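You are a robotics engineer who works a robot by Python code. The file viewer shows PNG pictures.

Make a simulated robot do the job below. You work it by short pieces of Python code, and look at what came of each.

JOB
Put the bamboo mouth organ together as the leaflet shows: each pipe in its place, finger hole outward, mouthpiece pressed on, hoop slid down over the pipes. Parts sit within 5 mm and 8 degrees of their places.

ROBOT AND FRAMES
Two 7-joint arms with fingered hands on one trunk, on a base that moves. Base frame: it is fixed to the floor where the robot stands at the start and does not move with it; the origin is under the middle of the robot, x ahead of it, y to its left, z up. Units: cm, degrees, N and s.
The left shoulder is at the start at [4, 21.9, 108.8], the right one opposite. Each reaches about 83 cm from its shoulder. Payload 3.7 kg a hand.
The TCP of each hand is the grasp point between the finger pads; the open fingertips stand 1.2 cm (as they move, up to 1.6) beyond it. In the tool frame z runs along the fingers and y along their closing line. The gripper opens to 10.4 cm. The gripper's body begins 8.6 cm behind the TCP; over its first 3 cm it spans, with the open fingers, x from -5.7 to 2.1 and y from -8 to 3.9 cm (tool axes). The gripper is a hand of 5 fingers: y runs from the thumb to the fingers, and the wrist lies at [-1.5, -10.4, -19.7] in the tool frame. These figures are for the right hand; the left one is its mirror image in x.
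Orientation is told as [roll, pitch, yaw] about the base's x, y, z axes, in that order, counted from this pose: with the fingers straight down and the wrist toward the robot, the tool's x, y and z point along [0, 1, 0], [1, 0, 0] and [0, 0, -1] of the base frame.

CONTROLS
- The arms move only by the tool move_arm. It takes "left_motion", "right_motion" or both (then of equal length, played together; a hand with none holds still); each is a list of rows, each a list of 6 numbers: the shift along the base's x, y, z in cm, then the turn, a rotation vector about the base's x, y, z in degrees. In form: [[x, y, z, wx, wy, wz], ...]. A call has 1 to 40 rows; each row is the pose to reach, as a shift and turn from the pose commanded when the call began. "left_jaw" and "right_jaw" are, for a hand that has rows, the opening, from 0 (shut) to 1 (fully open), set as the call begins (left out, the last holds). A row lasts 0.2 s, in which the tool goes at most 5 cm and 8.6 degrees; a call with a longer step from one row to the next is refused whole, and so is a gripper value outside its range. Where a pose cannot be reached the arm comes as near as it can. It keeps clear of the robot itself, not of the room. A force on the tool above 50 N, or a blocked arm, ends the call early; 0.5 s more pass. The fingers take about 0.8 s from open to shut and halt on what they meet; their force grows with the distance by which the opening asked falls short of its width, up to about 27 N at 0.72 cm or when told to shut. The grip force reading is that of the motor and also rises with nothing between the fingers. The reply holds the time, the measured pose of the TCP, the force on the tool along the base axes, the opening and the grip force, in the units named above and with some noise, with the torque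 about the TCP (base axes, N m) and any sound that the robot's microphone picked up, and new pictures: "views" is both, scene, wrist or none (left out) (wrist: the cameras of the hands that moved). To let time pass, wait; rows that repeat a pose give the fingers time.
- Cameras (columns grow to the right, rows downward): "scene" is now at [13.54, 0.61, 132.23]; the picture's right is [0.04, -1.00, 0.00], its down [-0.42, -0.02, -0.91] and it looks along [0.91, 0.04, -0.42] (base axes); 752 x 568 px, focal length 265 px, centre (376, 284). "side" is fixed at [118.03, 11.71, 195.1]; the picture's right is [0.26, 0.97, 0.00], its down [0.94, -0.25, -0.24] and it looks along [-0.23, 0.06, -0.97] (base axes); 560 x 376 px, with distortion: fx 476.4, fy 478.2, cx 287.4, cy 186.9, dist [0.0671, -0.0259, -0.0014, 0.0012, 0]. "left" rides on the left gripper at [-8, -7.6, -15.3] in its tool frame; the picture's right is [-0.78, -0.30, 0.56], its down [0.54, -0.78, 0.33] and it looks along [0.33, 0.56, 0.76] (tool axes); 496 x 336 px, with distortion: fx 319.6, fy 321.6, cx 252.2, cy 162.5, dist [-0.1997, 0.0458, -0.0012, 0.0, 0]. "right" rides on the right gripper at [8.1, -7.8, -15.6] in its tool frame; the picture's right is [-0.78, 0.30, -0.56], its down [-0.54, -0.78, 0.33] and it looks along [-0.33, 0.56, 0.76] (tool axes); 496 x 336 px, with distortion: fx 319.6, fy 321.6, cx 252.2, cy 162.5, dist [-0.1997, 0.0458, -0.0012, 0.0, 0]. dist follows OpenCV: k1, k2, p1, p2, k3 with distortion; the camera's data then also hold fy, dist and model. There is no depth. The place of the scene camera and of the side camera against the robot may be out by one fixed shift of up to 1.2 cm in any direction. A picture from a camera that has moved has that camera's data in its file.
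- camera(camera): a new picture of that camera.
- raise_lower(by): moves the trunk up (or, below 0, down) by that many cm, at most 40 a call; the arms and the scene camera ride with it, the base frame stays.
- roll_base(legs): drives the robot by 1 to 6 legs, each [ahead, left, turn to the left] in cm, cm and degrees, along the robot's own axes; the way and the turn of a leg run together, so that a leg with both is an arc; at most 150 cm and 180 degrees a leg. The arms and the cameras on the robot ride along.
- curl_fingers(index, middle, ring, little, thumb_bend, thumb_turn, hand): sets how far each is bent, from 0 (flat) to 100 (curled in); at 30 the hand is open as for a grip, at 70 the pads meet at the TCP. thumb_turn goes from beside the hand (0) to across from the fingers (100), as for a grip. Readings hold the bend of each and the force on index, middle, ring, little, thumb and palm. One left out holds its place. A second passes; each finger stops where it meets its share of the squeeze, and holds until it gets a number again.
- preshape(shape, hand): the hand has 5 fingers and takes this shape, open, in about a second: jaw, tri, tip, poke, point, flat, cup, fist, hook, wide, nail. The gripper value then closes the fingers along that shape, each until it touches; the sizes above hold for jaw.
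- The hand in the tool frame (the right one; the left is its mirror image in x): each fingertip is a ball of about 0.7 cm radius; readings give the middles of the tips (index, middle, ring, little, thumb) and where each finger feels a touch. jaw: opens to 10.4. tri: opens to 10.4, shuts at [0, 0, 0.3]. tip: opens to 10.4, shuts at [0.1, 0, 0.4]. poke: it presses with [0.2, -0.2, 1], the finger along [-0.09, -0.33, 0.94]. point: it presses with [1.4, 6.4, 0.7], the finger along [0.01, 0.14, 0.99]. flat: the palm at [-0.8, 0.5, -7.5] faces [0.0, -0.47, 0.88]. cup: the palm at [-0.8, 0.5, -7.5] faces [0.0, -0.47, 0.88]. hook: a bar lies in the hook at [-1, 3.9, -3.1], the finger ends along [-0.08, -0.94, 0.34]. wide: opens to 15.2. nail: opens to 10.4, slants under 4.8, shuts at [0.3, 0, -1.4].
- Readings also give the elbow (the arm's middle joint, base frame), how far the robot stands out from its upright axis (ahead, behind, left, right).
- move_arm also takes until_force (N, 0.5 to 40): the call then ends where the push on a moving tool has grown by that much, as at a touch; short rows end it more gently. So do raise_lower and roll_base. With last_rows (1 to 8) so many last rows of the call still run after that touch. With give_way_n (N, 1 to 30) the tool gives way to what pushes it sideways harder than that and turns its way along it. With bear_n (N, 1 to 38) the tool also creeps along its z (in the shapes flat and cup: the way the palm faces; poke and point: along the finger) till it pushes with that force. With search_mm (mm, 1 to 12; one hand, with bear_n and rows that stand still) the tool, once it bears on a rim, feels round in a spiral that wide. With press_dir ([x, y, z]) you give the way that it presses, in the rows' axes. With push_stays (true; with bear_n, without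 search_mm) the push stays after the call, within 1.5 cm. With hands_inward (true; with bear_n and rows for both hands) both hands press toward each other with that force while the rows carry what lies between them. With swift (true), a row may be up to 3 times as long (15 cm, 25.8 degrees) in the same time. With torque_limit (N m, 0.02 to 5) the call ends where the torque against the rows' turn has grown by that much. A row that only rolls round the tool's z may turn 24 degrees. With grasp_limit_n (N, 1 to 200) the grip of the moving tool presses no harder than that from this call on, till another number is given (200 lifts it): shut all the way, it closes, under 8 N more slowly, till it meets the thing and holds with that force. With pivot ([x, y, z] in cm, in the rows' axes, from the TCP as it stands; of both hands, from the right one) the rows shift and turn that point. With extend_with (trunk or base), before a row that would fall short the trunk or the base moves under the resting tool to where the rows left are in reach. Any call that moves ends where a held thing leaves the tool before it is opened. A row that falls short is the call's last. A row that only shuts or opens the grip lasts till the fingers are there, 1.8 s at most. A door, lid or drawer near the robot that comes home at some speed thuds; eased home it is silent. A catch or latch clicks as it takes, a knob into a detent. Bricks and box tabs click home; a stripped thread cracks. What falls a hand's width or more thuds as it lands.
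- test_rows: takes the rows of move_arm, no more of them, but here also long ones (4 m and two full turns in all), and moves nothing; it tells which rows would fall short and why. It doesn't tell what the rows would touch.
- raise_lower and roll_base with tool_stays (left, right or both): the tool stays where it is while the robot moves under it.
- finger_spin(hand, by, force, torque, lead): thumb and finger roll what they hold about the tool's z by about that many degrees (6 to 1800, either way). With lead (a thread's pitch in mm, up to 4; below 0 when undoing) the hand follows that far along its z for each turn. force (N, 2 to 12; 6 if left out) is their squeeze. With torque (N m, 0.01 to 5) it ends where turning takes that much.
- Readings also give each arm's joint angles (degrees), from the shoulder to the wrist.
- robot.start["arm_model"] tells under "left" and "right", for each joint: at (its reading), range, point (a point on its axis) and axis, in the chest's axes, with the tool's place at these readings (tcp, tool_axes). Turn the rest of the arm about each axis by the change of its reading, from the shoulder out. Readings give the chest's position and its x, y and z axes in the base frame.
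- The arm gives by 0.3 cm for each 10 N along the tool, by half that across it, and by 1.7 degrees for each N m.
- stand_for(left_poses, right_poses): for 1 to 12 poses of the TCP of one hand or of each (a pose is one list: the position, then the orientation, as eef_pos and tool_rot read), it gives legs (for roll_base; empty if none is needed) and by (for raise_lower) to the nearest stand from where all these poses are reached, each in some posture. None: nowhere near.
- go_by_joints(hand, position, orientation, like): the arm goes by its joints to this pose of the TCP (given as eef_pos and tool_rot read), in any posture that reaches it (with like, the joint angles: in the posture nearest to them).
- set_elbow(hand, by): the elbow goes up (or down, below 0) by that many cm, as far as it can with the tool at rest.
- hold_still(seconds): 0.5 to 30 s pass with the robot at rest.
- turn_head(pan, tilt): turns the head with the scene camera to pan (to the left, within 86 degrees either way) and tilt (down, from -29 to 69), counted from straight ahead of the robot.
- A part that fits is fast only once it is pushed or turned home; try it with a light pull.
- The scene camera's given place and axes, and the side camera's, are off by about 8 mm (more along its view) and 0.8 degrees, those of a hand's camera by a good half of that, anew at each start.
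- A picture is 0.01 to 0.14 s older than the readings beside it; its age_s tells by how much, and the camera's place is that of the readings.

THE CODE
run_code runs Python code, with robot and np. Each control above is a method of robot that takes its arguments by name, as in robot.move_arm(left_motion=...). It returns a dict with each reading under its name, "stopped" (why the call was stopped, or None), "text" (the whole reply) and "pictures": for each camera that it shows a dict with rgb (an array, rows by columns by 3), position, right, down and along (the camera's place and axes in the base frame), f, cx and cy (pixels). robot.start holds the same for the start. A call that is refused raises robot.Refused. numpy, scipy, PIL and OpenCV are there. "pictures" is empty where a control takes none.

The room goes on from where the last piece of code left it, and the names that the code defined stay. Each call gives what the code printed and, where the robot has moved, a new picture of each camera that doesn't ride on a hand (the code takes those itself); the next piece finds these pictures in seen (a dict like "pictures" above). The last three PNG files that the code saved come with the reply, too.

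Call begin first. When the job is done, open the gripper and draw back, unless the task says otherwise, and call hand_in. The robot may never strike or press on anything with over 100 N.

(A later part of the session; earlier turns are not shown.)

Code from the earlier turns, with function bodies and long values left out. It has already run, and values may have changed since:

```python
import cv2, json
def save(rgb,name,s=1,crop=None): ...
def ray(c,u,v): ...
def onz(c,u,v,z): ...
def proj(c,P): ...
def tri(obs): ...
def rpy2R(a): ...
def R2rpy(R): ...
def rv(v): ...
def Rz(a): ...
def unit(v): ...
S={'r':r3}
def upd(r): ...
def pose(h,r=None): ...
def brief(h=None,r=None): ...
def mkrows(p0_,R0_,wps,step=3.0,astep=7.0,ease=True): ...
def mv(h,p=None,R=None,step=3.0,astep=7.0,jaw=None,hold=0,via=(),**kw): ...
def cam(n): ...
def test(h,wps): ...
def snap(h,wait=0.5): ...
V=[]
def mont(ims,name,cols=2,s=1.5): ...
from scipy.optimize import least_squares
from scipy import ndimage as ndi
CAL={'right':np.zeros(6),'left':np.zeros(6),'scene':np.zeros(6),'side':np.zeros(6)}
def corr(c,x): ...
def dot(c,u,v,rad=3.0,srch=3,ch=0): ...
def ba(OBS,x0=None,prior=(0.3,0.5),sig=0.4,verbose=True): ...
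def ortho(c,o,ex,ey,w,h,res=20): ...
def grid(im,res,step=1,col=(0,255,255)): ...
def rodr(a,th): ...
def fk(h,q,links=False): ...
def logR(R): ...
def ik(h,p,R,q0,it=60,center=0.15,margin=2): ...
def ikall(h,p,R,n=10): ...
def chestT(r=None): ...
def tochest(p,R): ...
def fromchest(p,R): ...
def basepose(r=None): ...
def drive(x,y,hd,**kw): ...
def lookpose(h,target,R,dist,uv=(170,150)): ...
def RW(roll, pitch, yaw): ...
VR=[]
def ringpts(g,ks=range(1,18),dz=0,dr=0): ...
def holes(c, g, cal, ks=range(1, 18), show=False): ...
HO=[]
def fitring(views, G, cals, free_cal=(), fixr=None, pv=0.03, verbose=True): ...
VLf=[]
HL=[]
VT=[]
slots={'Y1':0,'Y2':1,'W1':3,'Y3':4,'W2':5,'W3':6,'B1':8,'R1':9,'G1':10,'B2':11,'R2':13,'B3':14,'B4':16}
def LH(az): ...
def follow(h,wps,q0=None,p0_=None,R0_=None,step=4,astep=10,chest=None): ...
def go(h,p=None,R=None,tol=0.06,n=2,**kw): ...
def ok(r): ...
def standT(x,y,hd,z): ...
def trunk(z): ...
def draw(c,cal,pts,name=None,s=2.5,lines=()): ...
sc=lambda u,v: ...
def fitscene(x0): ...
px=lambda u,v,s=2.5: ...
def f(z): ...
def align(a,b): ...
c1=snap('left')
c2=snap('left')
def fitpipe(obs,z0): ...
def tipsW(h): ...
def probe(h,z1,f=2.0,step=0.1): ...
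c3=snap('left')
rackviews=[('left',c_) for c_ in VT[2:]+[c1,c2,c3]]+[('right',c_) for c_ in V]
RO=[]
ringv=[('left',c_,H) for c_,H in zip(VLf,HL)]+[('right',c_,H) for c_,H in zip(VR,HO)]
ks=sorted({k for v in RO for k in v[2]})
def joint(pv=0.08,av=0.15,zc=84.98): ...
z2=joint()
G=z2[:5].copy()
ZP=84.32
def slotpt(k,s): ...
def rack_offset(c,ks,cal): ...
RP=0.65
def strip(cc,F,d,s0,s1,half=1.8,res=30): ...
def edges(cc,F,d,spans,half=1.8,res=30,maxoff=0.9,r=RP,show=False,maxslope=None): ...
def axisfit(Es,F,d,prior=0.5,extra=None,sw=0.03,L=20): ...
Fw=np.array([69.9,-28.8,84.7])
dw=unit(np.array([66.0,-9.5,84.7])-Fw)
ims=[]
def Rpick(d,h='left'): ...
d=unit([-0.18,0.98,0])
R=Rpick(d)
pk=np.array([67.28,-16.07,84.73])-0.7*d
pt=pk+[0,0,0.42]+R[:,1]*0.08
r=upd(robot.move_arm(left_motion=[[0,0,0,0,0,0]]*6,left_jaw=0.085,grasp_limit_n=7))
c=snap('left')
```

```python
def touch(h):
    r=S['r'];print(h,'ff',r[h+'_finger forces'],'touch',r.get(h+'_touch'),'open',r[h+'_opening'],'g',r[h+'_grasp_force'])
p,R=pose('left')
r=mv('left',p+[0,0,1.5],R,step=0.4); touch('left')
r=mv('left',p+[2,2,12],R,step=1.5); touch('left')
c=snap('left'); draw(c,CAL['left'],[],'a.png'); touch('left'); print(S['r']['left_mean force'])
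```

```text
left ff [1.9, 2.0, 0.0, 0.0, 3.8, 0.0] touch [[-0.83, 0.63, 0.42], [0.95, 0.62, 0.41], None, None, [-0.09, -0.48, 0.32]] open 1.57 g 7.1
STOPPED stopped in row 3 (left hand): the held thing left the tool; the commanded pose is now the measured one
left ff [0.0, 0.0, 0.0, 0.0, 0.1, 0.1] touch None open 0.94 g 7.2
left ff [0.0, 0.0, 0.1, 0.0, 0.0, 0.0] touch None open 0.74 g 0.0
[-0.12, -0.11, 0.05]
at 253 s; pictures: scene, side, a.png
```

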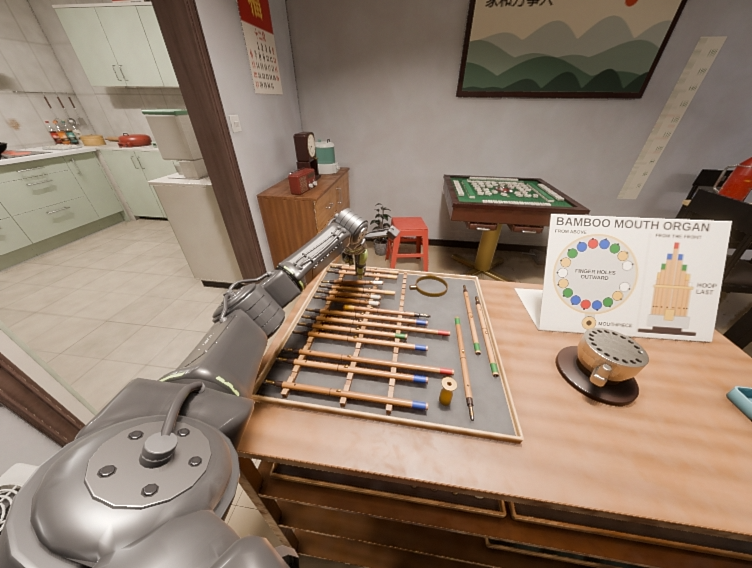

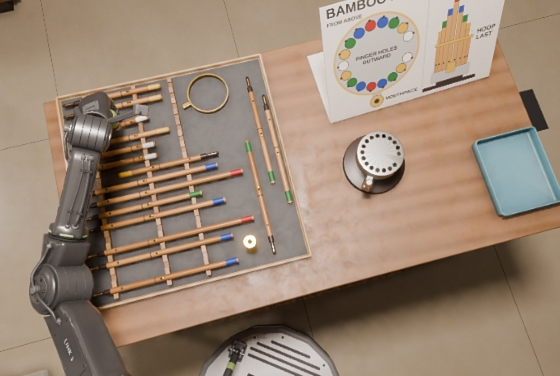

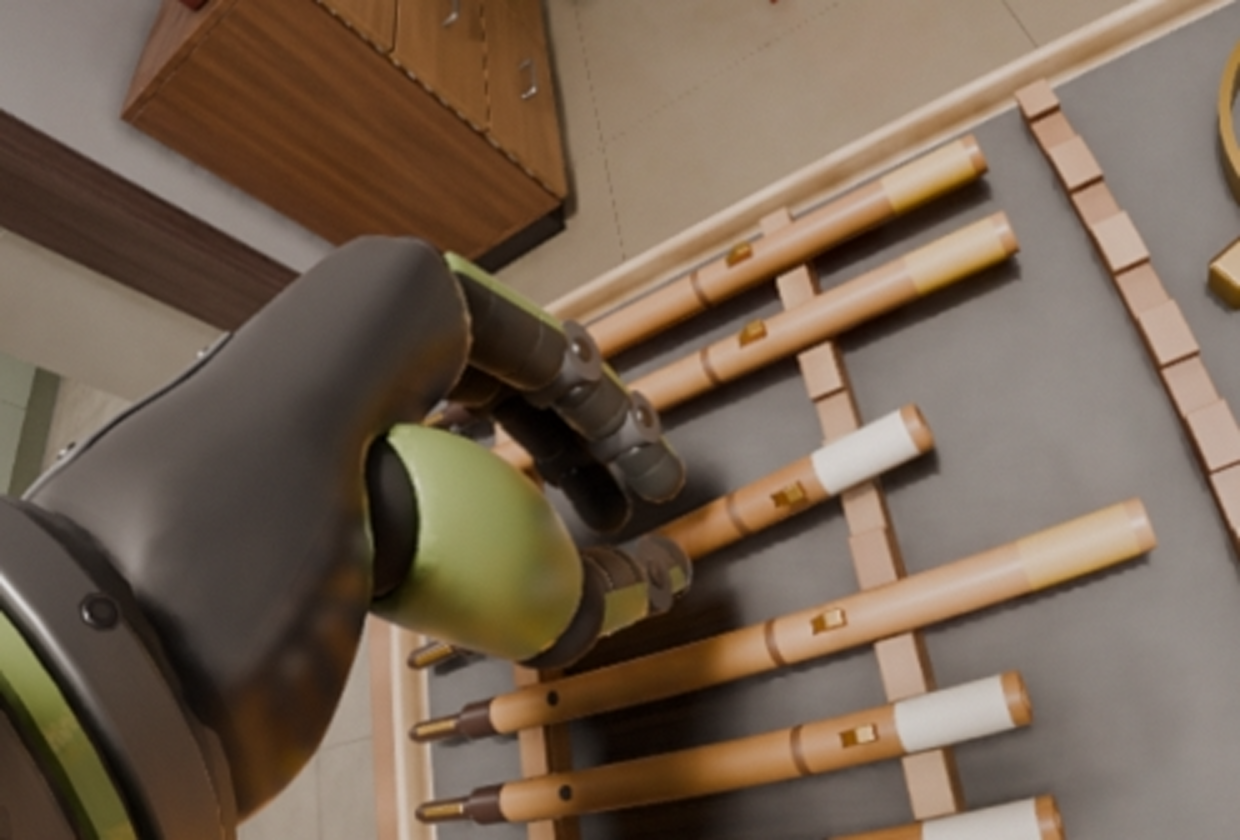

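```python
def log(h,n,dt=0.5):
    for i in range(n):
        r=upd(robot.hold_still(seconds=dt))
        ft=r[h+'_fingertips'];tc=r.get(h+'_touch') or [None]*5
        print(r['t'],'ff',r[h+'_finger forces'][:5],'tips',[ft[k][1:] for k in (0,1,4)],'touch',[tc[k] for k in (0,1,4)],'g',r[h+'_grasp_force'],'o',r[h+'_opening'])
def hover_measure(k,s,h='left',spans=((7.5,15),(17.5,19.5))):
    c=snap(h);E=edges(corr(c,CAL[h]),slotpt(k,0),unit([0.015,1,0]),list(spans),maxoff=0.6,show=True)
    pl=lambda P:E['cam']+(P-E['cam'])*(ZP-E['cam'][2])/(P[2]-E['cam'][2])
    A,B=pl(E['Pa']),pl(E['Pb']);d=unit(B-A);P=slotpt(k,s);P=A+d*((P-A)@d)
    return P,d,E,c
R=Rpick([0.015,1,0]);pk=slotpt(3,11.5)
ok(go('left',pk+[0,0,4],R,jaw=0.165))
P,d,E,c=hover_measure(3,11.5,spans=((13.5,15),(17.5,19.5)));print(P,d,pk)
pk=np.array([P[0],pk[1],ZP])
def descend(pk,R,dz,dy=0.2,h='left'):
    pt=pk-R[:,2]*dz+R[:,1]*dy
    ok(go(h,pt+[0,0,1.6],R,tol=0.1))
    r=mv(h,pt,R,step=0.3,until_force=3,hold=1)
    if not r['stopped']: go(h,pt,R,n=1)
    print('at',pose(h)[0]-pt,S['r'][h+'_finger forces'])
descend(pk,R,0.1)
r=upd(robot.move_arm(left_motion=[[0,0,0,0,0,0]]*4,left_jaw=0.085,grasp_limit_n=7)); log('left',3)
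mv('left',pose('left')[0]+[0,0,0.6],R,step=0.3); log('left',8)
c=snap('left'); draw(c,CAL['left'],[],'a.png')
```

```text
[ 67.3  -17.72  84.32] [0.04 1.   0.  ] [ 67.64 -17.73  84.32]
at [-0.01  0.09  0.03] [0.0, 0.0, 0.1, 0.0, 0.1, 0.0]
262.2 ff [0.1, 0.1, 0.0, 0.0, 0.1] tips [[0.9, 0.26], [1.15, 0.21], [-0.8, 0.03]] touch [None, None, None] g 6.8 o 1.21
262.7 ff [0.4, 0.1, 0.0, 0.0, 0.4] tips [[0.82, 0.31], [0.9, 0.27], [-0.38, -0.02]] touch [None, None, [-0.08, 0.0, -0.64]] g 6.0 o 0.93
263.2 ff [0.0, 0.2, 0.0, 0.1, 0.0] tips [[0.81, 0.31], [1.03, 0.3], [-0.7, 0.09]] touch [None, None, None] g 1.7 o 0.89
264.6 ff [0.1, 0.1, 0.1, 0.0, 0.0] tips [[1.08, 0.44], [1.13, 0.47], [-1.13, 0.37]] touch [None, None, None] g 0.1 o 0.77
265.2 ff [0.0, 0.1, 0.0, 0.0, 0.1] tips [[1.08, 0.44], [1.13, 0.47], [-1.29, 0.26]] touch [None, None, None] g 0.4 o 0.81
265.7 ff [0.1, 0.1, 0.1, 0.1, 0.1] tips [[1.08, 0.44], [1.13, 0.47], [-1.29, 0.26]] touch [None, None, None] g 0.0 o 0.81
266.2 ff [0.0, 0.0, 0.1, 0.0, 0.0] tips [[1.08, 0.44], [1.13, 0.47], [-1.29, 0.26]] touch [None, None, None] g 0.3 o 0.81
266.7 ff [0.0, 0.1, 0.0, 0.0, 0.1] tips [[1.08, 0.44], [1.13, 0.47], [-1.29, 0.26]] touch [None, None, None] g 0.2 o 0.81
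267.2 ff [0.1, 0.1, 0.0, 0.1, 0.1] tips [[1.08, 0.44], [1.13, 0.47], [-1.29, 0.26]] touch [None, None, None] g 0.9 o 0.81
267.7 ff [0.0, 0.1, 0.1, 0.0, 0.0] tips [[1.08, 0.44], [1.13, 0.47], [-1.29, 0.26]] touch [None, None, None] g 0.6 o 0.81
268.2 ff [0.0, 0.1, 0.0, 0.1, 0.2] tips [[1.08, 0.44], [1.13, 0.47], [-1.29, 0.26]] touch [None, None, None] g 0.7 o 0.81
at 269 s; pictures: scene, side, a.png
```

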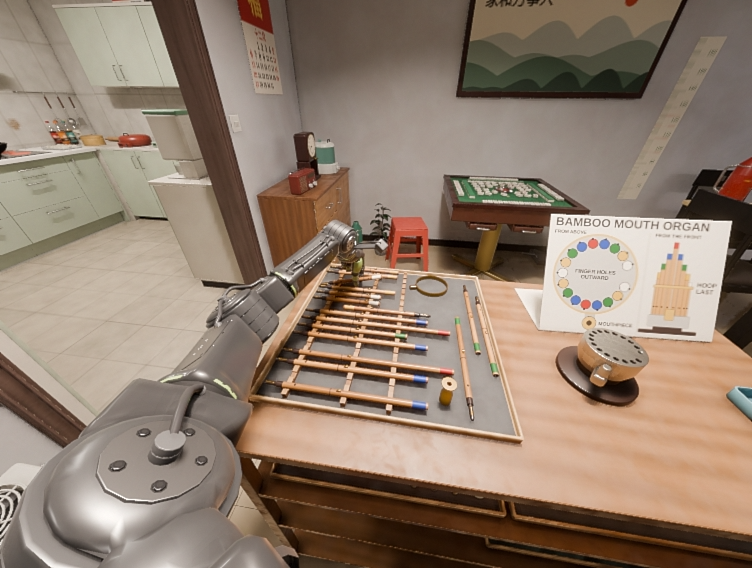

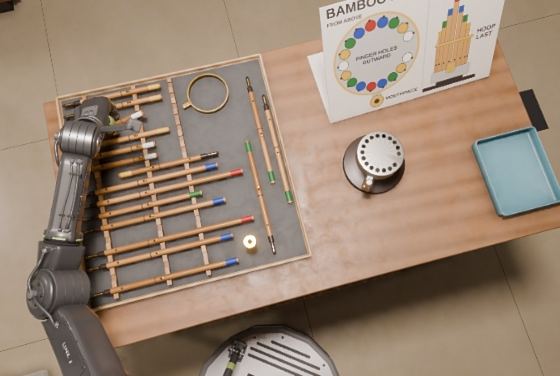

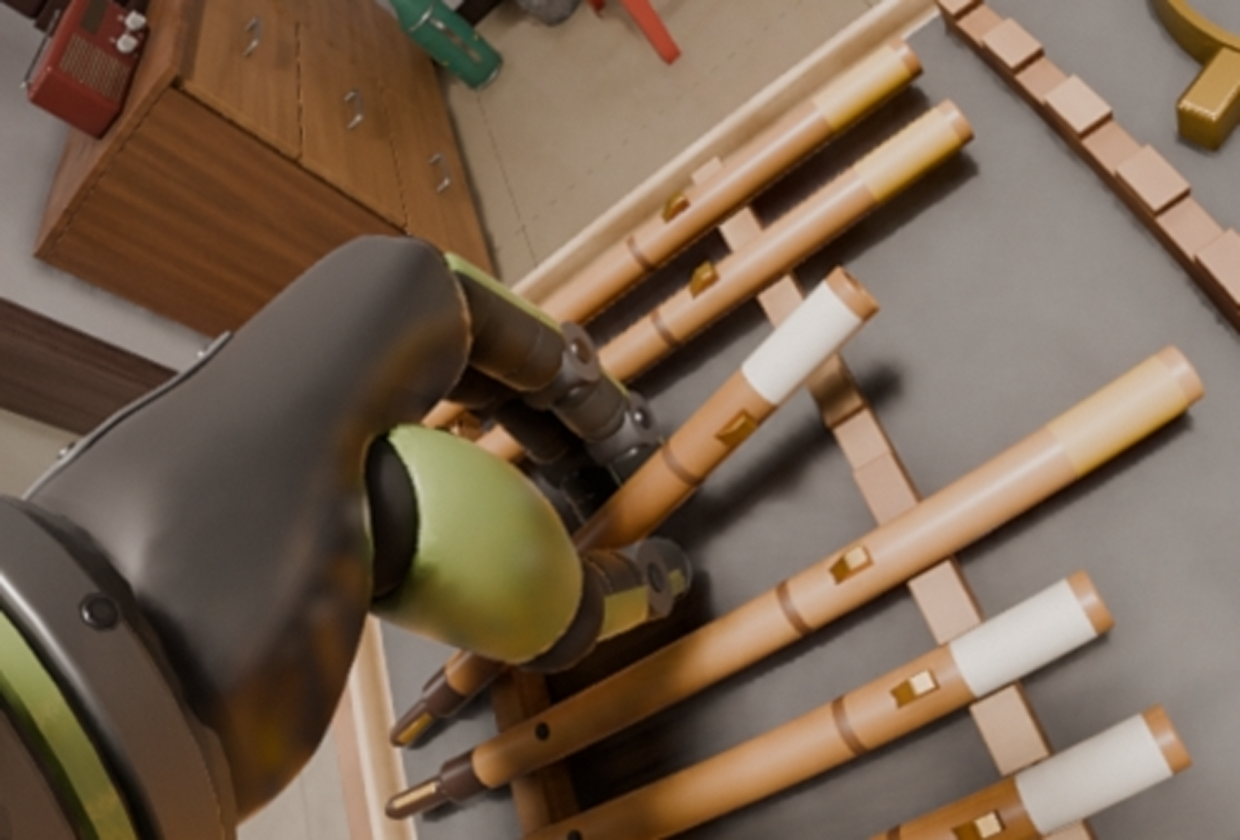

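```python
r=upd(robot.move_arm(left_motion=[[0,0,0,0,0,0]]*4,left_jaw=0.0,grasp_limit_n=14)); log('left',5)
c=snap('left'); im1=draw(c,CAL['left'],[],None,2)
r=upd(robot.move_arm(left_motion=[[0,0,0,0,0,0]]*2,left_jaw=0.0,grasp_limit_n=200)); log('left',4)
c=snap('left'); im2=draw(c,CAL['left'],[],None,2)
mont([im1,im2],'a.png',1,1)
```

```text
270.5 ff [0.2, 0.0, 0.1, 0.0, 0.0] tips [[0.52, 0.28], [0.29, 0.19], [-0.23, 0.05]] touch [None, None, None] g 14.3 o 0.02
271.1 ff [0.1, 0.0, 0.0, 0.0, 0.0] tips [[0.52, 0.28], [0.29, 0.19], [-0.23, 0.05]] touch [None, None, None] g 14.1 o 0.02
271.6 ff [0.1, 0.0, 0.0, 0.0, 0.0] tips [[0.52, 0.28], [0.29, 0.19], [-0.23, 0.05]] touch [None, None, None] g 14.1 o 0.02
272.1 ff [0.1, 0.0, 0.0, 0.0, 0.0] tips [[0.52, 0.28], [0.29, 0.19], [-0.23, 0.05]] touch [None, None, None] g 14.3 o 0.02
272.6 ff [0.1, 0.0, 0.0, 0.0, 0.0] tips [[0.52, 0.28], [0.29, 0.19], [-0.23, 0.05]] touch [None, None, None] g 14.3 o 0.02
274.2 ff [1.2, 0.8, 0.1, 0.0, 1.3] tips [[0.39, 0.29], [-0.08, 0.03], [0.23, -0.17]] touch [[-1.07, 1.02, -2.3], [1.19, 1.2, -1.35], [-0.13, 0.03, -2.12]] g 26.8 o 0.0
274.7 ff [1.0, 0.8, 0.1, 0.0, 1.3] tips [[0.39, 0.29], [-0.08, 0.03], [0.23, -0.17]] touch [[-1.12, 1.07, -2.29], [1.09, 1.13, -1.42], [-0.19, 0.02, -2.14]] g 26.8 o 0.0
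275.2 ff [1.2, 0.9, 0.0, 0.0, 1.7] tips [[0.39, 0.29], [-0.08, 0.03], [0.42, -0.12]] touch [[-1.12, 1.15, -2.31], [1.09, 1.18, -1.39], [-0.17, -0.1, -2.1]] g 26.6 o 0.0
275.8 ff [0.7, 0.3, 0.0, 0.0, 0.8] tips [[0.56, 0.44], [-0.08, 0.03], [0.33, -0.05]] touch [[-0.76, 1.29, -2.31], [1.08, 1.24, -1.55], [-0.09, -0.01, -2.18]] g 26.9 o 0.0
at 276 s; pictures: scene, side, a.png
```

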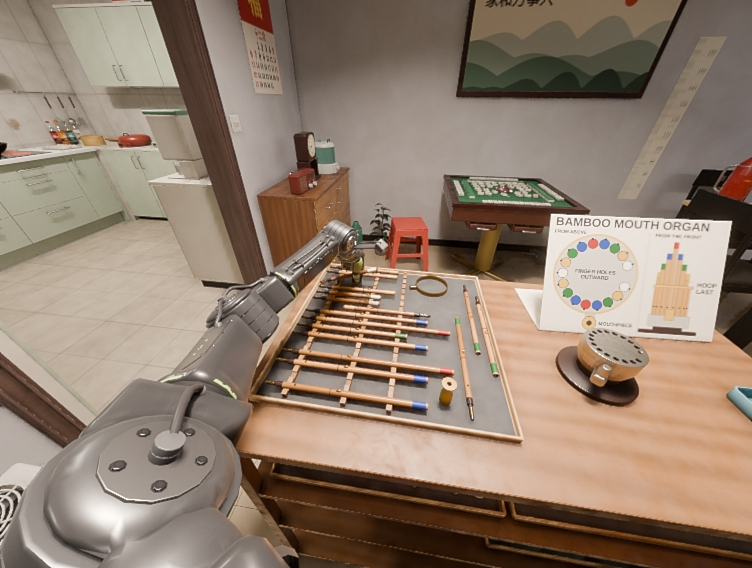

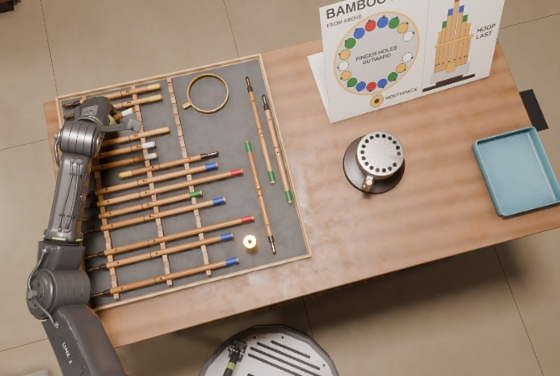

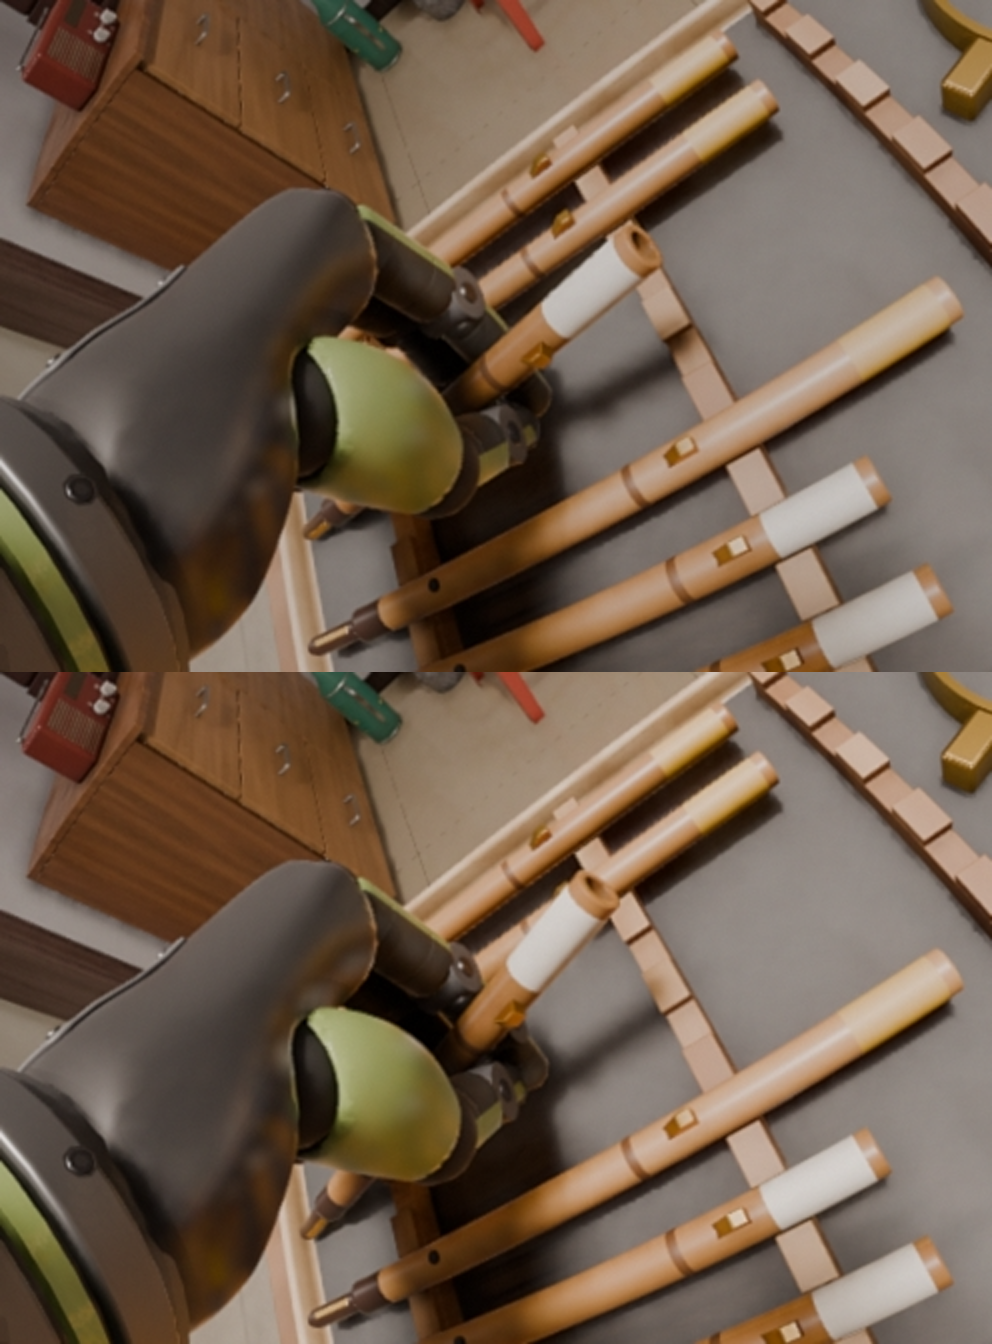

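```python
def log(h,n,dt=0.5,ks=(0,1,2,4)):
    for i in range(n):
        r=upd(robot.hold_still(seconds=dt))
        ft=r[h+'_fingertips'];tc=r.get(h+'_touch') or [None]*5
        print(r['t'],'ff',r[h+'_finger forces'],'b',[int(b) for b in r[h+'_bend']],'tips',[ft[k][1:] for k in ks],'touch',[tc[k] for k in ks],'g',r[h+'_grasp_force'],'o',r[h+'_opening'])
r=upd(robot.move_arm(left_motion=[[0,0,0,0,0,0]],grasp_limit_n=16)); log('left',2)
r=upd(robot.curl_fingers(hand='left',index=80,middle=80)); log('left',3)
c=snap('left'); im1=draw(c,CAL['left'],[],'a.png',2)
```

```text
277.4 ff [0.0, 0.1, 0.1, 0.0, 0.1, 0.0] b [69, 73, 100, 100, 75, 100] tips [[0.72, 0.34], [-0.2, -0.01], [-0.51, -6.48], [0.45, -0.15]] touch [None, None, None, None] g 16.3 o 0.0
277.9 ff [0.1, 0.1, 0.1, 0.0, 0.2, 0.0] b [68, 73, 100, 100, 74, 100] tips [[0.75, 0.47], [-0.1, 0.16], [-0.51, -6.48], [0.4, -0.09]] touch [None, None, None, None] g 16.2 o 0.0
279.8 ff [0.1, 0.2, 0.0, 0.1, 0.1, 0.0] b [66, 75, 100, 100, 74, 100] tips [[1.08, 0.5], [-0.33, -0.64], [-0.51, -6.48], [0.68, -0.22]] touch [None, [0.69, 1.16, -1.3], None, None] g 0.6 o 0.0
280.3 ff [0.0, 0.1, 0.0, 0.0, 0.0, 0.0] b [66, 76, 100, 100, 74, 100] tips [[1.08, 0.5], [-0.38, -0.73], [-0.51, -6.48], [0.84, -0.27]] touch [None, None, None, None] g 0.4 o 0.0
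280.8 ff [0.0, 0.0, 0.0, 0.0, 0.1, 0.0] b [66, 76, 100, 100, 74, 100] tips [[1.08, 0.5], [-0.45, -0.85], [-0.51, -6.48], [0.84, -0.27]] touch [None, None, None, None] g 0.0 o 0.0
at 281 s; pictures: scene, side, a.png
```

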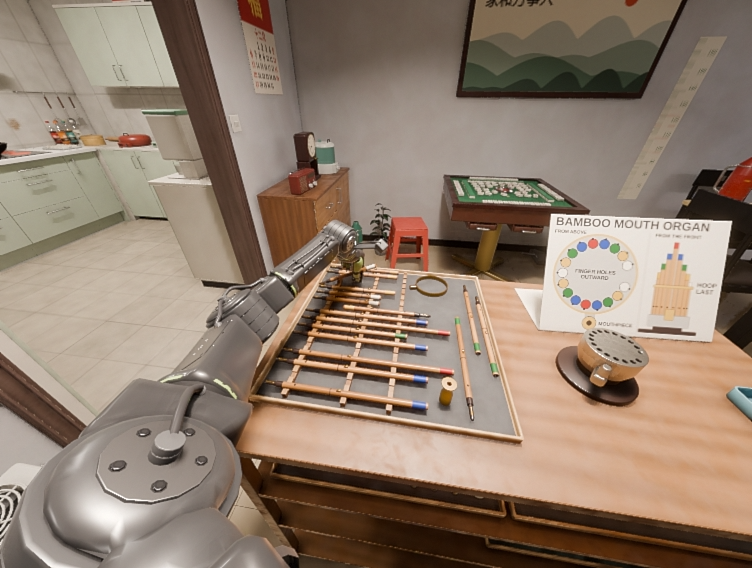

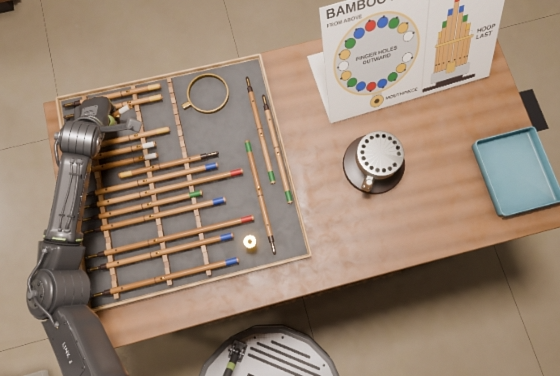

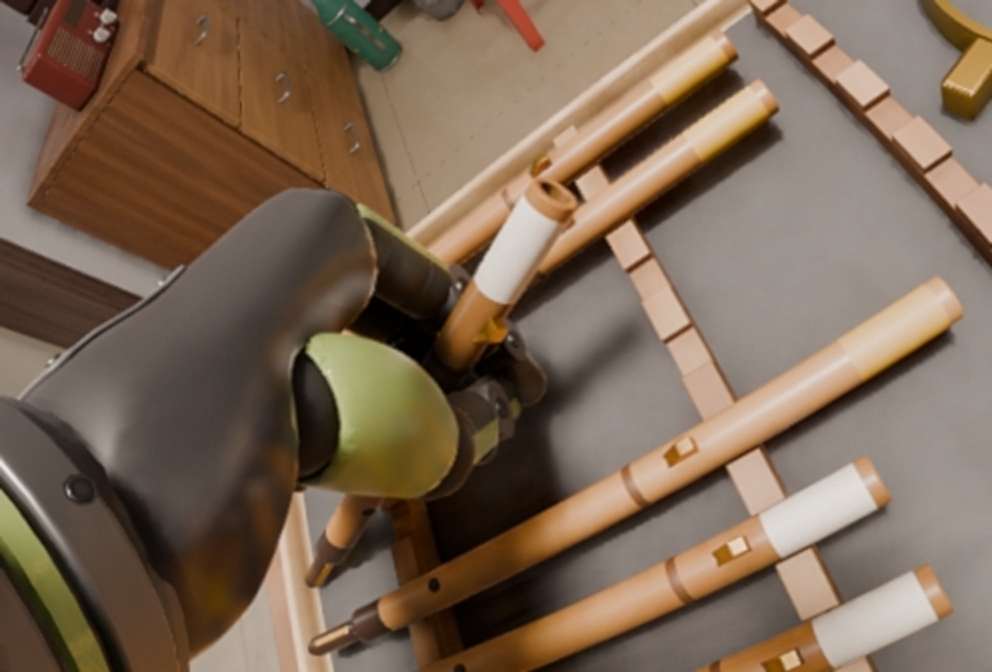

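```python
p,R=pose('left')
mv('left',[67.55,p[1],84.3],R,step=0.3)
ims=[]
upd(robot.curl_fingers(hand='left',index=68,middle=68,thumb_bend=69)); ims.append(draw(snap('left'),CAL['left'],[],None,1.5))
upd(robot.curl_fingers(hand='left',index=66,middle=66,thumb_bend=66.5)); ims.append(draw(snap('left'),CAL['left'],[],None,1.5))
mv('left',[67.45,p[1],84.6],R,step=0.3)
upd(robot.curl_fingers(hand='left',index=63.5,middle=63.5,thumb_bend=64)); ims.append(draw(snap('left'),CAL['left'],[],None,1.5)); log('left',1)
mont(ims,'a.png',2,1)
```

```text
288.0 ff [0.0, 0.1, 0.1, 0.1, 0.0, 0.0] b [63, 64, 100, 100, 65, 100] tips [[1.58, 0.46], [1.62, 0.41], [-0.51, -6.48], [-1.47, 0.33]] touch [None, None, None, None] g 0.2 o 1.69
at 288 s; pictures: scene, side, a.png
```

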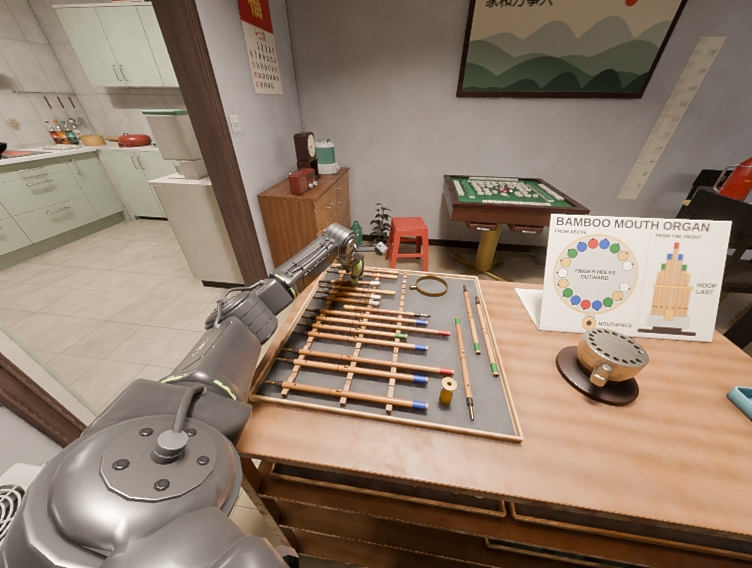

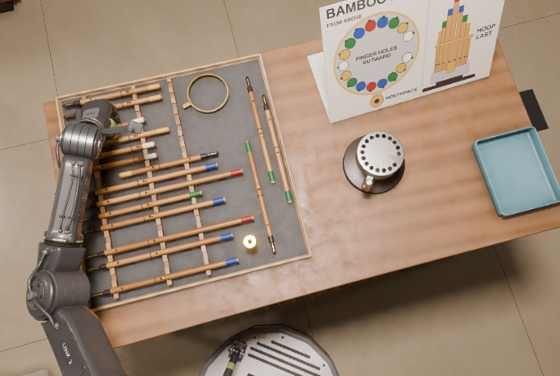

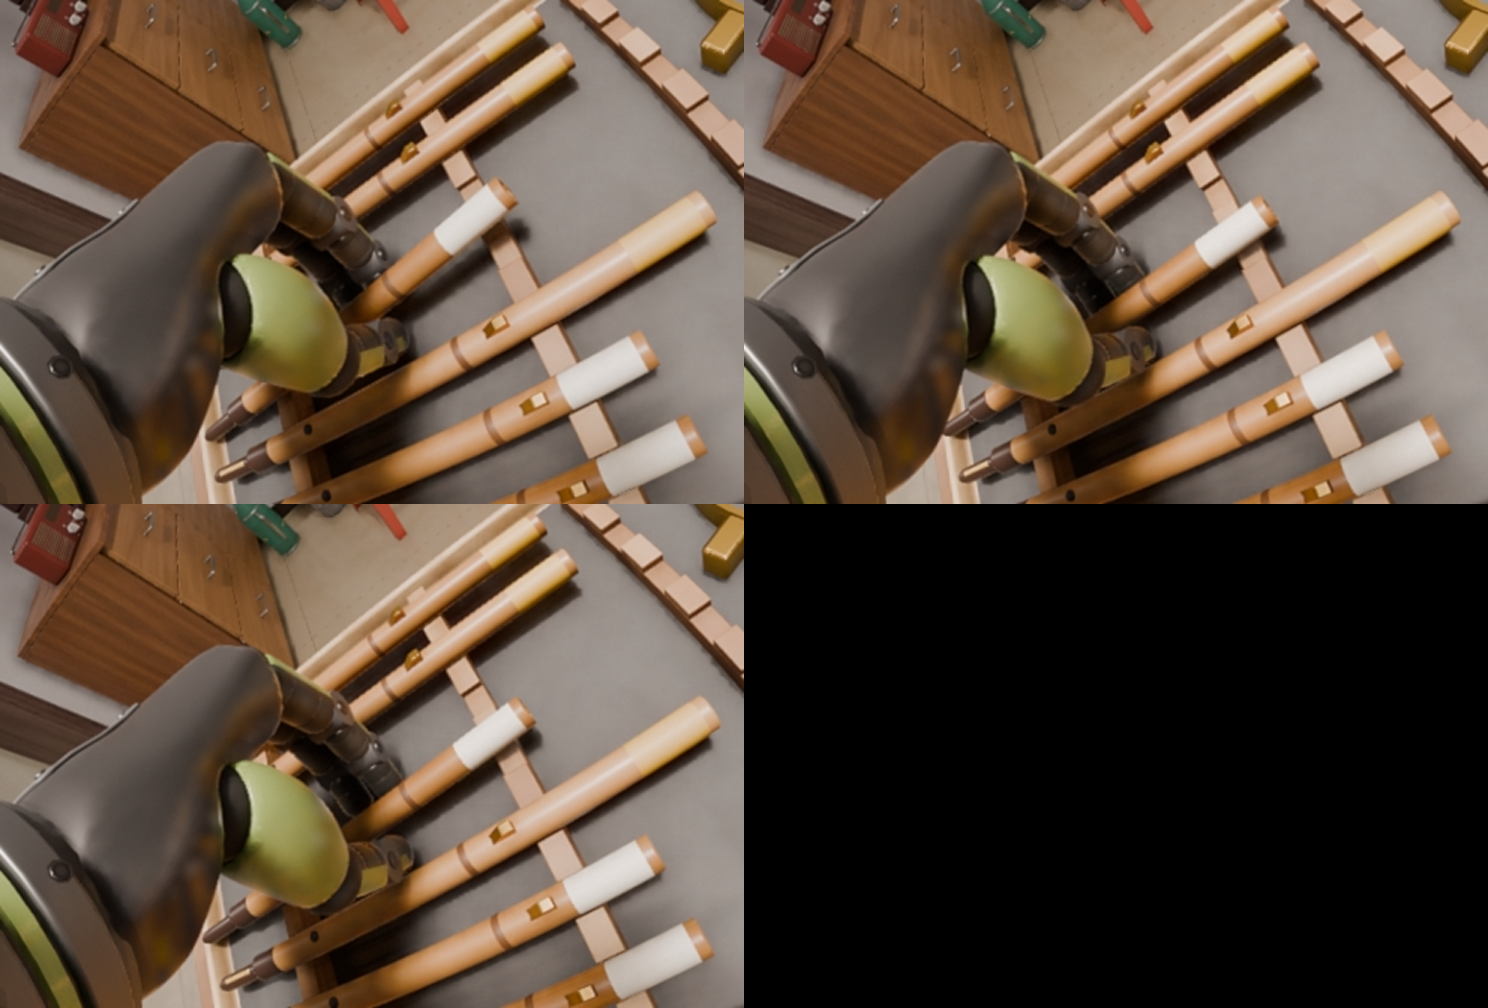

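```python
p,R=pose('left')
mv('left',p+[0,0,2],R,step=0.4)
views=[]
for dp,Rr in [([-4.5,-5,6],R),([6,-5,5],R),([0,-3,4],R)]:
    ok(go('left',np.array([67.5,-17.7,84.3])+dp,Rr,tol=0.3)); views.append(snap('left'))
d0=unit([0.015,1,0])
for k in (3,4):
    Es=[];ims=[]
    for c_ in views:
        E=edges(corr(c_,CAL['left']),slotpt(k,0),d0,[(9.5,15),(17.5,19.5)],show=True,maxoff=0.8)
        if E: Es.append(E);ims.append(E['im']);print(np.array(E['off']),E['w'],E['D'])
    A,dd,e=axisfit(Es,slotpt(k,0),d0);print(k,A+11.5*dd,dd,e)
    if k==3: A3,d3=A,dd;mont(ims,'a.png',2,1.5)
mont([v['rgb'] for v in views],'b.png',2,1.5)
```

```text
[0.42 0.86] [0.62 0.64] 22.745838606180097
[-0.57 -0.16] [0.57 0.52] 25.938974296123053
[0.41 0.89] [0.64 0.65] 22.116282173092014
3 [ 66.6  -17.74  82.48] [-0.05  1.   -0.02] [-2.92 -4.48  1.18 -8.36 -7.77 -1.93 10.13 10.49  1.98]
[0.01 0.02] [0.62 0.62] 22.4011052906923
[-0.07 -0.04] [0.63 0.65] 24.4067219389147
[-0.03  0.01] [0.62 0.63] 21.159037922028425
4 [ 70.52 -17.78  84.15] [ 0.01  1.   -0.  ] [ 0.2  -0.26 -0.84  0.01 -0.03 -0.3  -0.1   0.17 -0.62]
at 294 s; pictures: scene, side, a.png, b.png
```

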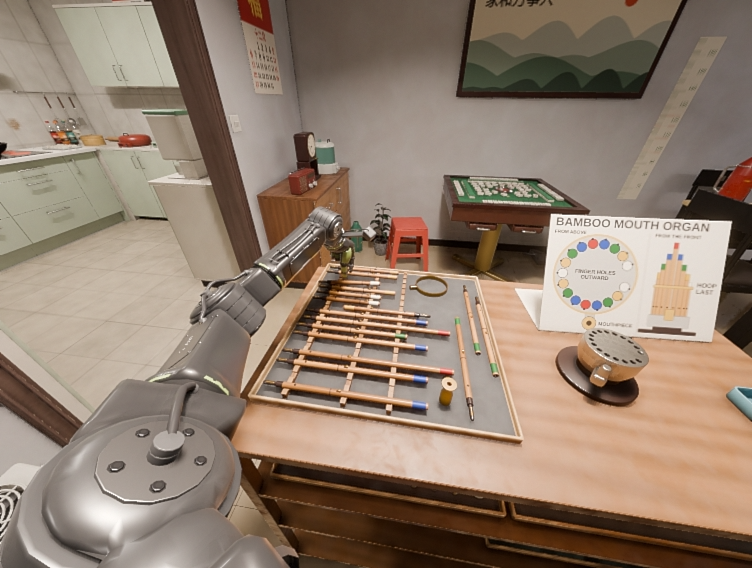

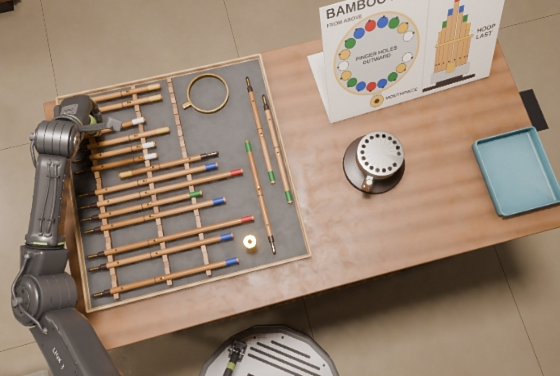

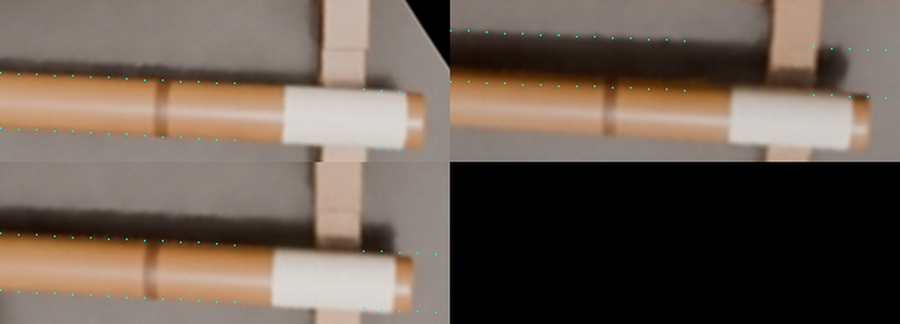

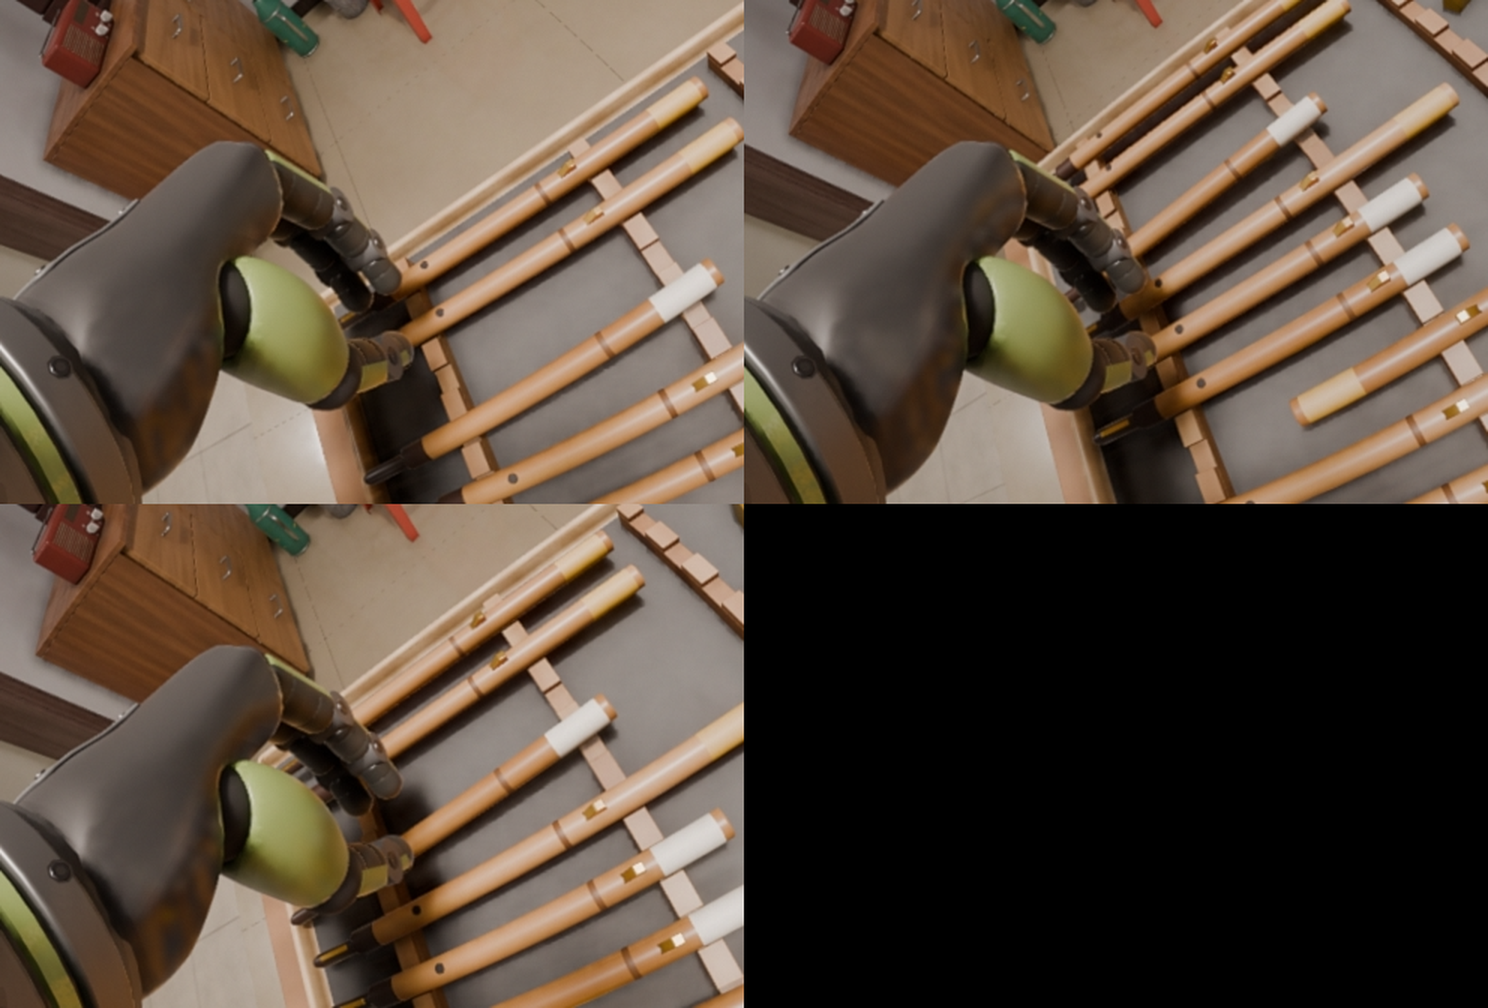

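```python
import inspect
def edges(cc,F,d,spans,half=2.0,res=30,maxoff=0.9,r=RP,show=False):
    s0=min(a for a,b in spans);s1=max(b for a,b in spans)
    im,n,v,D=strip(cc,F,d,s0,s1,max(half,maxoff+1.1),res);half=max(half,maxoff+1.1)
    ss=s0+np.arange(im.shape[1])/res
    valid=np.zeros(len(ss),bool)
    for a,b in spans: valid|=(ss>=a)&(ss<=b)
    mid=im.shape[0]//2
    valid&=im[mid-int(1.0*res):mid+int(1.0*res)].sum(2).min(0)>0
    if valid.sum()<res*1.5: return None
    lab0=cv2.cvtColor(im,cv2.COLOR_RGB2LAB).astype(np.float32)
    lab=ndi.gaussian_filter(lab0*np.array([0.7,2.0,2.0],np.float32),(0.8,3,0))
    g=np.linalg.norm(np.gradient(lab,axis=0),axis=2); g=np.sqrt(g+0.05)
    f_=im.astype(np.float32)+4
    bam=np.clip(((f_[...,0]-f_[...,2])/f_[...,0]-0.12)/0.15,0,1)*np.clip((f_[...,0]-60)/40,0.15,1)
    bam=np.maximum(bam,np.clip((f_.min(2)-170)/30,0,1))
    bam=ndi.uniform_filter1d(bam,int(res*1.1),axis=0)
    idx=np.where(valid)[0][::3];sa,sb=ss[idx[0]],ss[idx[-1]];t=(ss[idx]-sa)/(sb-sa)
    def samp(c0,c1,gg=g): 
        y=(half+c0[...,None]*(1-t)+c1[...,None]*t)*res
        return ndi.map_coordinates(gg,[y,np.broadcast_to(idx,y.shape)],order=1,mode='nearest').mean(-1)
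    o=np.arange(-maxoff,maxoff+1e-6,0.04);A,B=np.meshgrid(o,o,indexing='ij')
    best=None;bm=samp(A,B,bam)+0.1
    for rr in (r*0.92,r*0.98,r*1.04):
        e1=samp(A-rr,B-rr);e2=samp(A+rr,B+rr);sc_=np.sqrt(e1*e2)*bm
        i,j=np.unravel_index(np.argmax(sc_),sc_.shape)
        if best is None or sc_[i,j]>best[0]:best=(sc_[i,j],o[i],o[j],rr)
    _,a,b,rr=best;E=[]
    f=np.arange(-0.09,0.0901,0.006);A,B=np.meshgrid(f,f,indexing='ij')
    for sg in (-1,1):
        sc_=ndi.gaussian_filter(samp(A+a+sg*rr,B+b+sg*rr),1.5);i,j=np.unravel_index(np.argmax(sc_),sc_.shape)
        E.append((a+sg*rr+f[i],b+sg*rr+f[j]))
    E=np.array(E);ca,cb=E.mean(0);w=(E[1]-E[0])/2
    out=dict(cam=cc['position'],Pa=F+sa*d+ca*n,Pb=F+sb*d+cb*n,sa=sa,sb=sb,w=w,D=D,score=best[0],off=(ca,cb))
    out['N']=unit(np.cross(out['Pa']-out['cam'],out['Pb']-out['cam']))
    if show:
        im=im.copy()
        for e in E:
            for k_ in range(0,len(idx),4): cv2.circle(im,(int(idx[k_]),int(round((half+e[0]*(1-t[k_])+e[1]*t[k_])*res))),0,(0,255,255),-1)
        out['im']=im
    return out
RP=0.635
Es=[edges(corr(c_,CAL['left']),slotpt(3,0),d0,[(9.5,15),(17.5,19.)],maxoff=1.1) for c_ in views]
A3,d3,e=axisfit(Es,slotpt(3,0),d0,prior=1);print(A3+10.5*d3,d3,e)
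pk=A3+10.5*d3;R=Rpick(d3)
ok(go('left',pk+[0,0,3],R,jaw=0.175))
descend(pk,R,0.33,dy=0.1)
r=upd(robot.move_arm(left_motion=[[0,0,0,0,0,0]]*2,left_jaw=0.085,grasp_limit_n=7)); log('left',4,ks=(0,1,4))
mv('left',pose('left')[0]+[0,0,0.5],R,step=0.25); log('left',8,ks=(0,1,4))
c=snap('left'); draw(c,CAL['left'],[],'a.png',2)
```

```text
[ 67.19 -18.75  84.48] [-0.03  1.    0.05] [ 0.27  0.04 -0.51  0.38  0.38 -2.14 -0.58 -0.32  0.03]
at [ 0.01  0.01 -0.03] [0.0, 0.0, 0.1, 0.1, 0.1, 0.0]
302.9 ff [3.1, 2.2, 0.0, 0.0, 5.3, 0.1] b [66, 67, 100, 100, 66, 100] tips [[1.22, 0.4], [1.18, 0.35], [-1.16, 0.21]] touch [[-0.92, 0.72, 0.34], [0.86, 0.62, 0.26], [-0.01, -0.68, 0.31]] g 6.5 o 1.07
303.4 ff [2.7, 2.6, 0.0, 0.0, 5.5, 0.0] b [66, 67, 100, 100, 66, 100] tips [[1.22, 0.4], [1.15, 0.27], [-1.18, 0.32]] touch [[-0.89, 0.69, 0.37], [0.78, 0.6, 0.27], [0.03, -0.66, 0.32]] g 7.0 o 1.07
303.9 ff [2.8, 2.7, 0.0, 0.0, 5.6, 0.0] b [66, 67, 100, 100, 66, 100] tips [[1.22, 0.4], [1.15, 0.27], [-1.18, 0.32]] touch [[-0.9, 0.69, 0.36], [0.86, 0.58, 0.3], [-0.02, -0.67, 0.28]] g 6.4 o 1.07
304.4 ff [2.9, 2.8, 0.0, 0.0, 5.5, 0.0] b [66, 67, 100, 100, 66, 100] tips [[1.22, 0.4], [1.15, 0.27], [-1.18, 0.32]] touch [[-0.84, 0.67, 0.39], [0.89, 0.55, 0.3], [0.05, -0.54, 0.31]] g 6.9 o 1.07
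305.6 ff [2.6, 2.8, 0.0, 0.1, 5.3, 0.0] b [66, 67, 100, 100, 66, 100] tips [[1.22, 0.4], [1.15, 0.27], [-1.18, 0.32]] touch [[-0.89, 0.67, 0.4], [0.97, 0.54, 0.29], [0.06, -0.66, 0.28]] g 7.0 o 1.07
306.1 ff [2.6, 2.8, 0.0, 0.1, 5.3, 0.0] b [66, 67, 100, 100, 66, 100] tips [[1.22, 0.4], [1.15, 0.27], [-1.18, 0.32]] touch [[-0.94, 0.7, 0.4], [0.91, 0.58, 0.28], [0.0, -0.69, 0.26]] g 6.8 o 1.07
306.6 ff [2.6, 2.8, 0.1, 0.0, 5.4, 0.0] b [66, 67, 100, 100, 66, 100] tips [[1.22, 0.4], [1.15, 0.27], [-1.18, 0.32]] touch [[-0.9, 0.71, 0.36], [0.9, 0.55, 0.35], [0.02, -0.64, 0.37]] g 6.4 o 1.07
307.1 ff [2.6, 2.8, 0.1, 0.0, 5.4, 0.0] b [66, 67, 100, 100, 66, 100] tips [[1.22, 0.4], [1.15, 0.27], [-1.18, 0.32]] touch [[-0.89, 0.67, 0.38], [0.99, 0.57, 0.37], [-0.01, -0.57, 0.32]] g 6.6 o 1.07
307.7 ff [2.6, 2.8, 0.0, 0.0, 5.4, 0.0] b [66, 67, 100, 100, 66, 100] tips [[1.22, 0.4], [1.15, 0.27], [-1.18, 0.32]] touch [[-0.87, 0.75, 0.3], [0.87, 0.62, 0.28], [0.01, -0.54, 0.25]] g 7.3 o 1.07
308.2 ff [2.6, 2.8, 0.0, 0.0, 5.5, 0.1] b [66, 67, 100, 100, 66, 100] tips [[1.22, 0.4], [1.15, 0.27], [-1.18, 0.32]] touch [[-0.89, 0.66, 0.4], [0.9, 0.57, 0.3], [-0.05, -0.63, 0.26]] g 7.2 o 1.07
308.7 ff [2.6, 2.8, 0.1, 0.0, 5.4, 0.0] b [66, 67, 100, 100, 66, 100] tips [[1.22, 0.4], [1.15, 0.27], [-1.18, 0.32]] touch [[-0.9, 0.66, 0.37], [0.84, 0.64, 0.3], [0.02, -0.6, 0.25]] g 7.0 o 1.07
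309.2 ff [2.6, 2.7, 0.0, 0.1, 5.5, 0.1] b [66, 67, 100, 100, 66, 100] tips [[1.22, 0.4], [1.15, 0.27], [-1.18, 0.32]] touch [[-0.78, 0.63, 0.42], [0.88, 0.54, 0.34], [0.04, -0.59, 0.31]] g 7.3 o 1.07
at 310 s; pictures: scene, side, a.png
```

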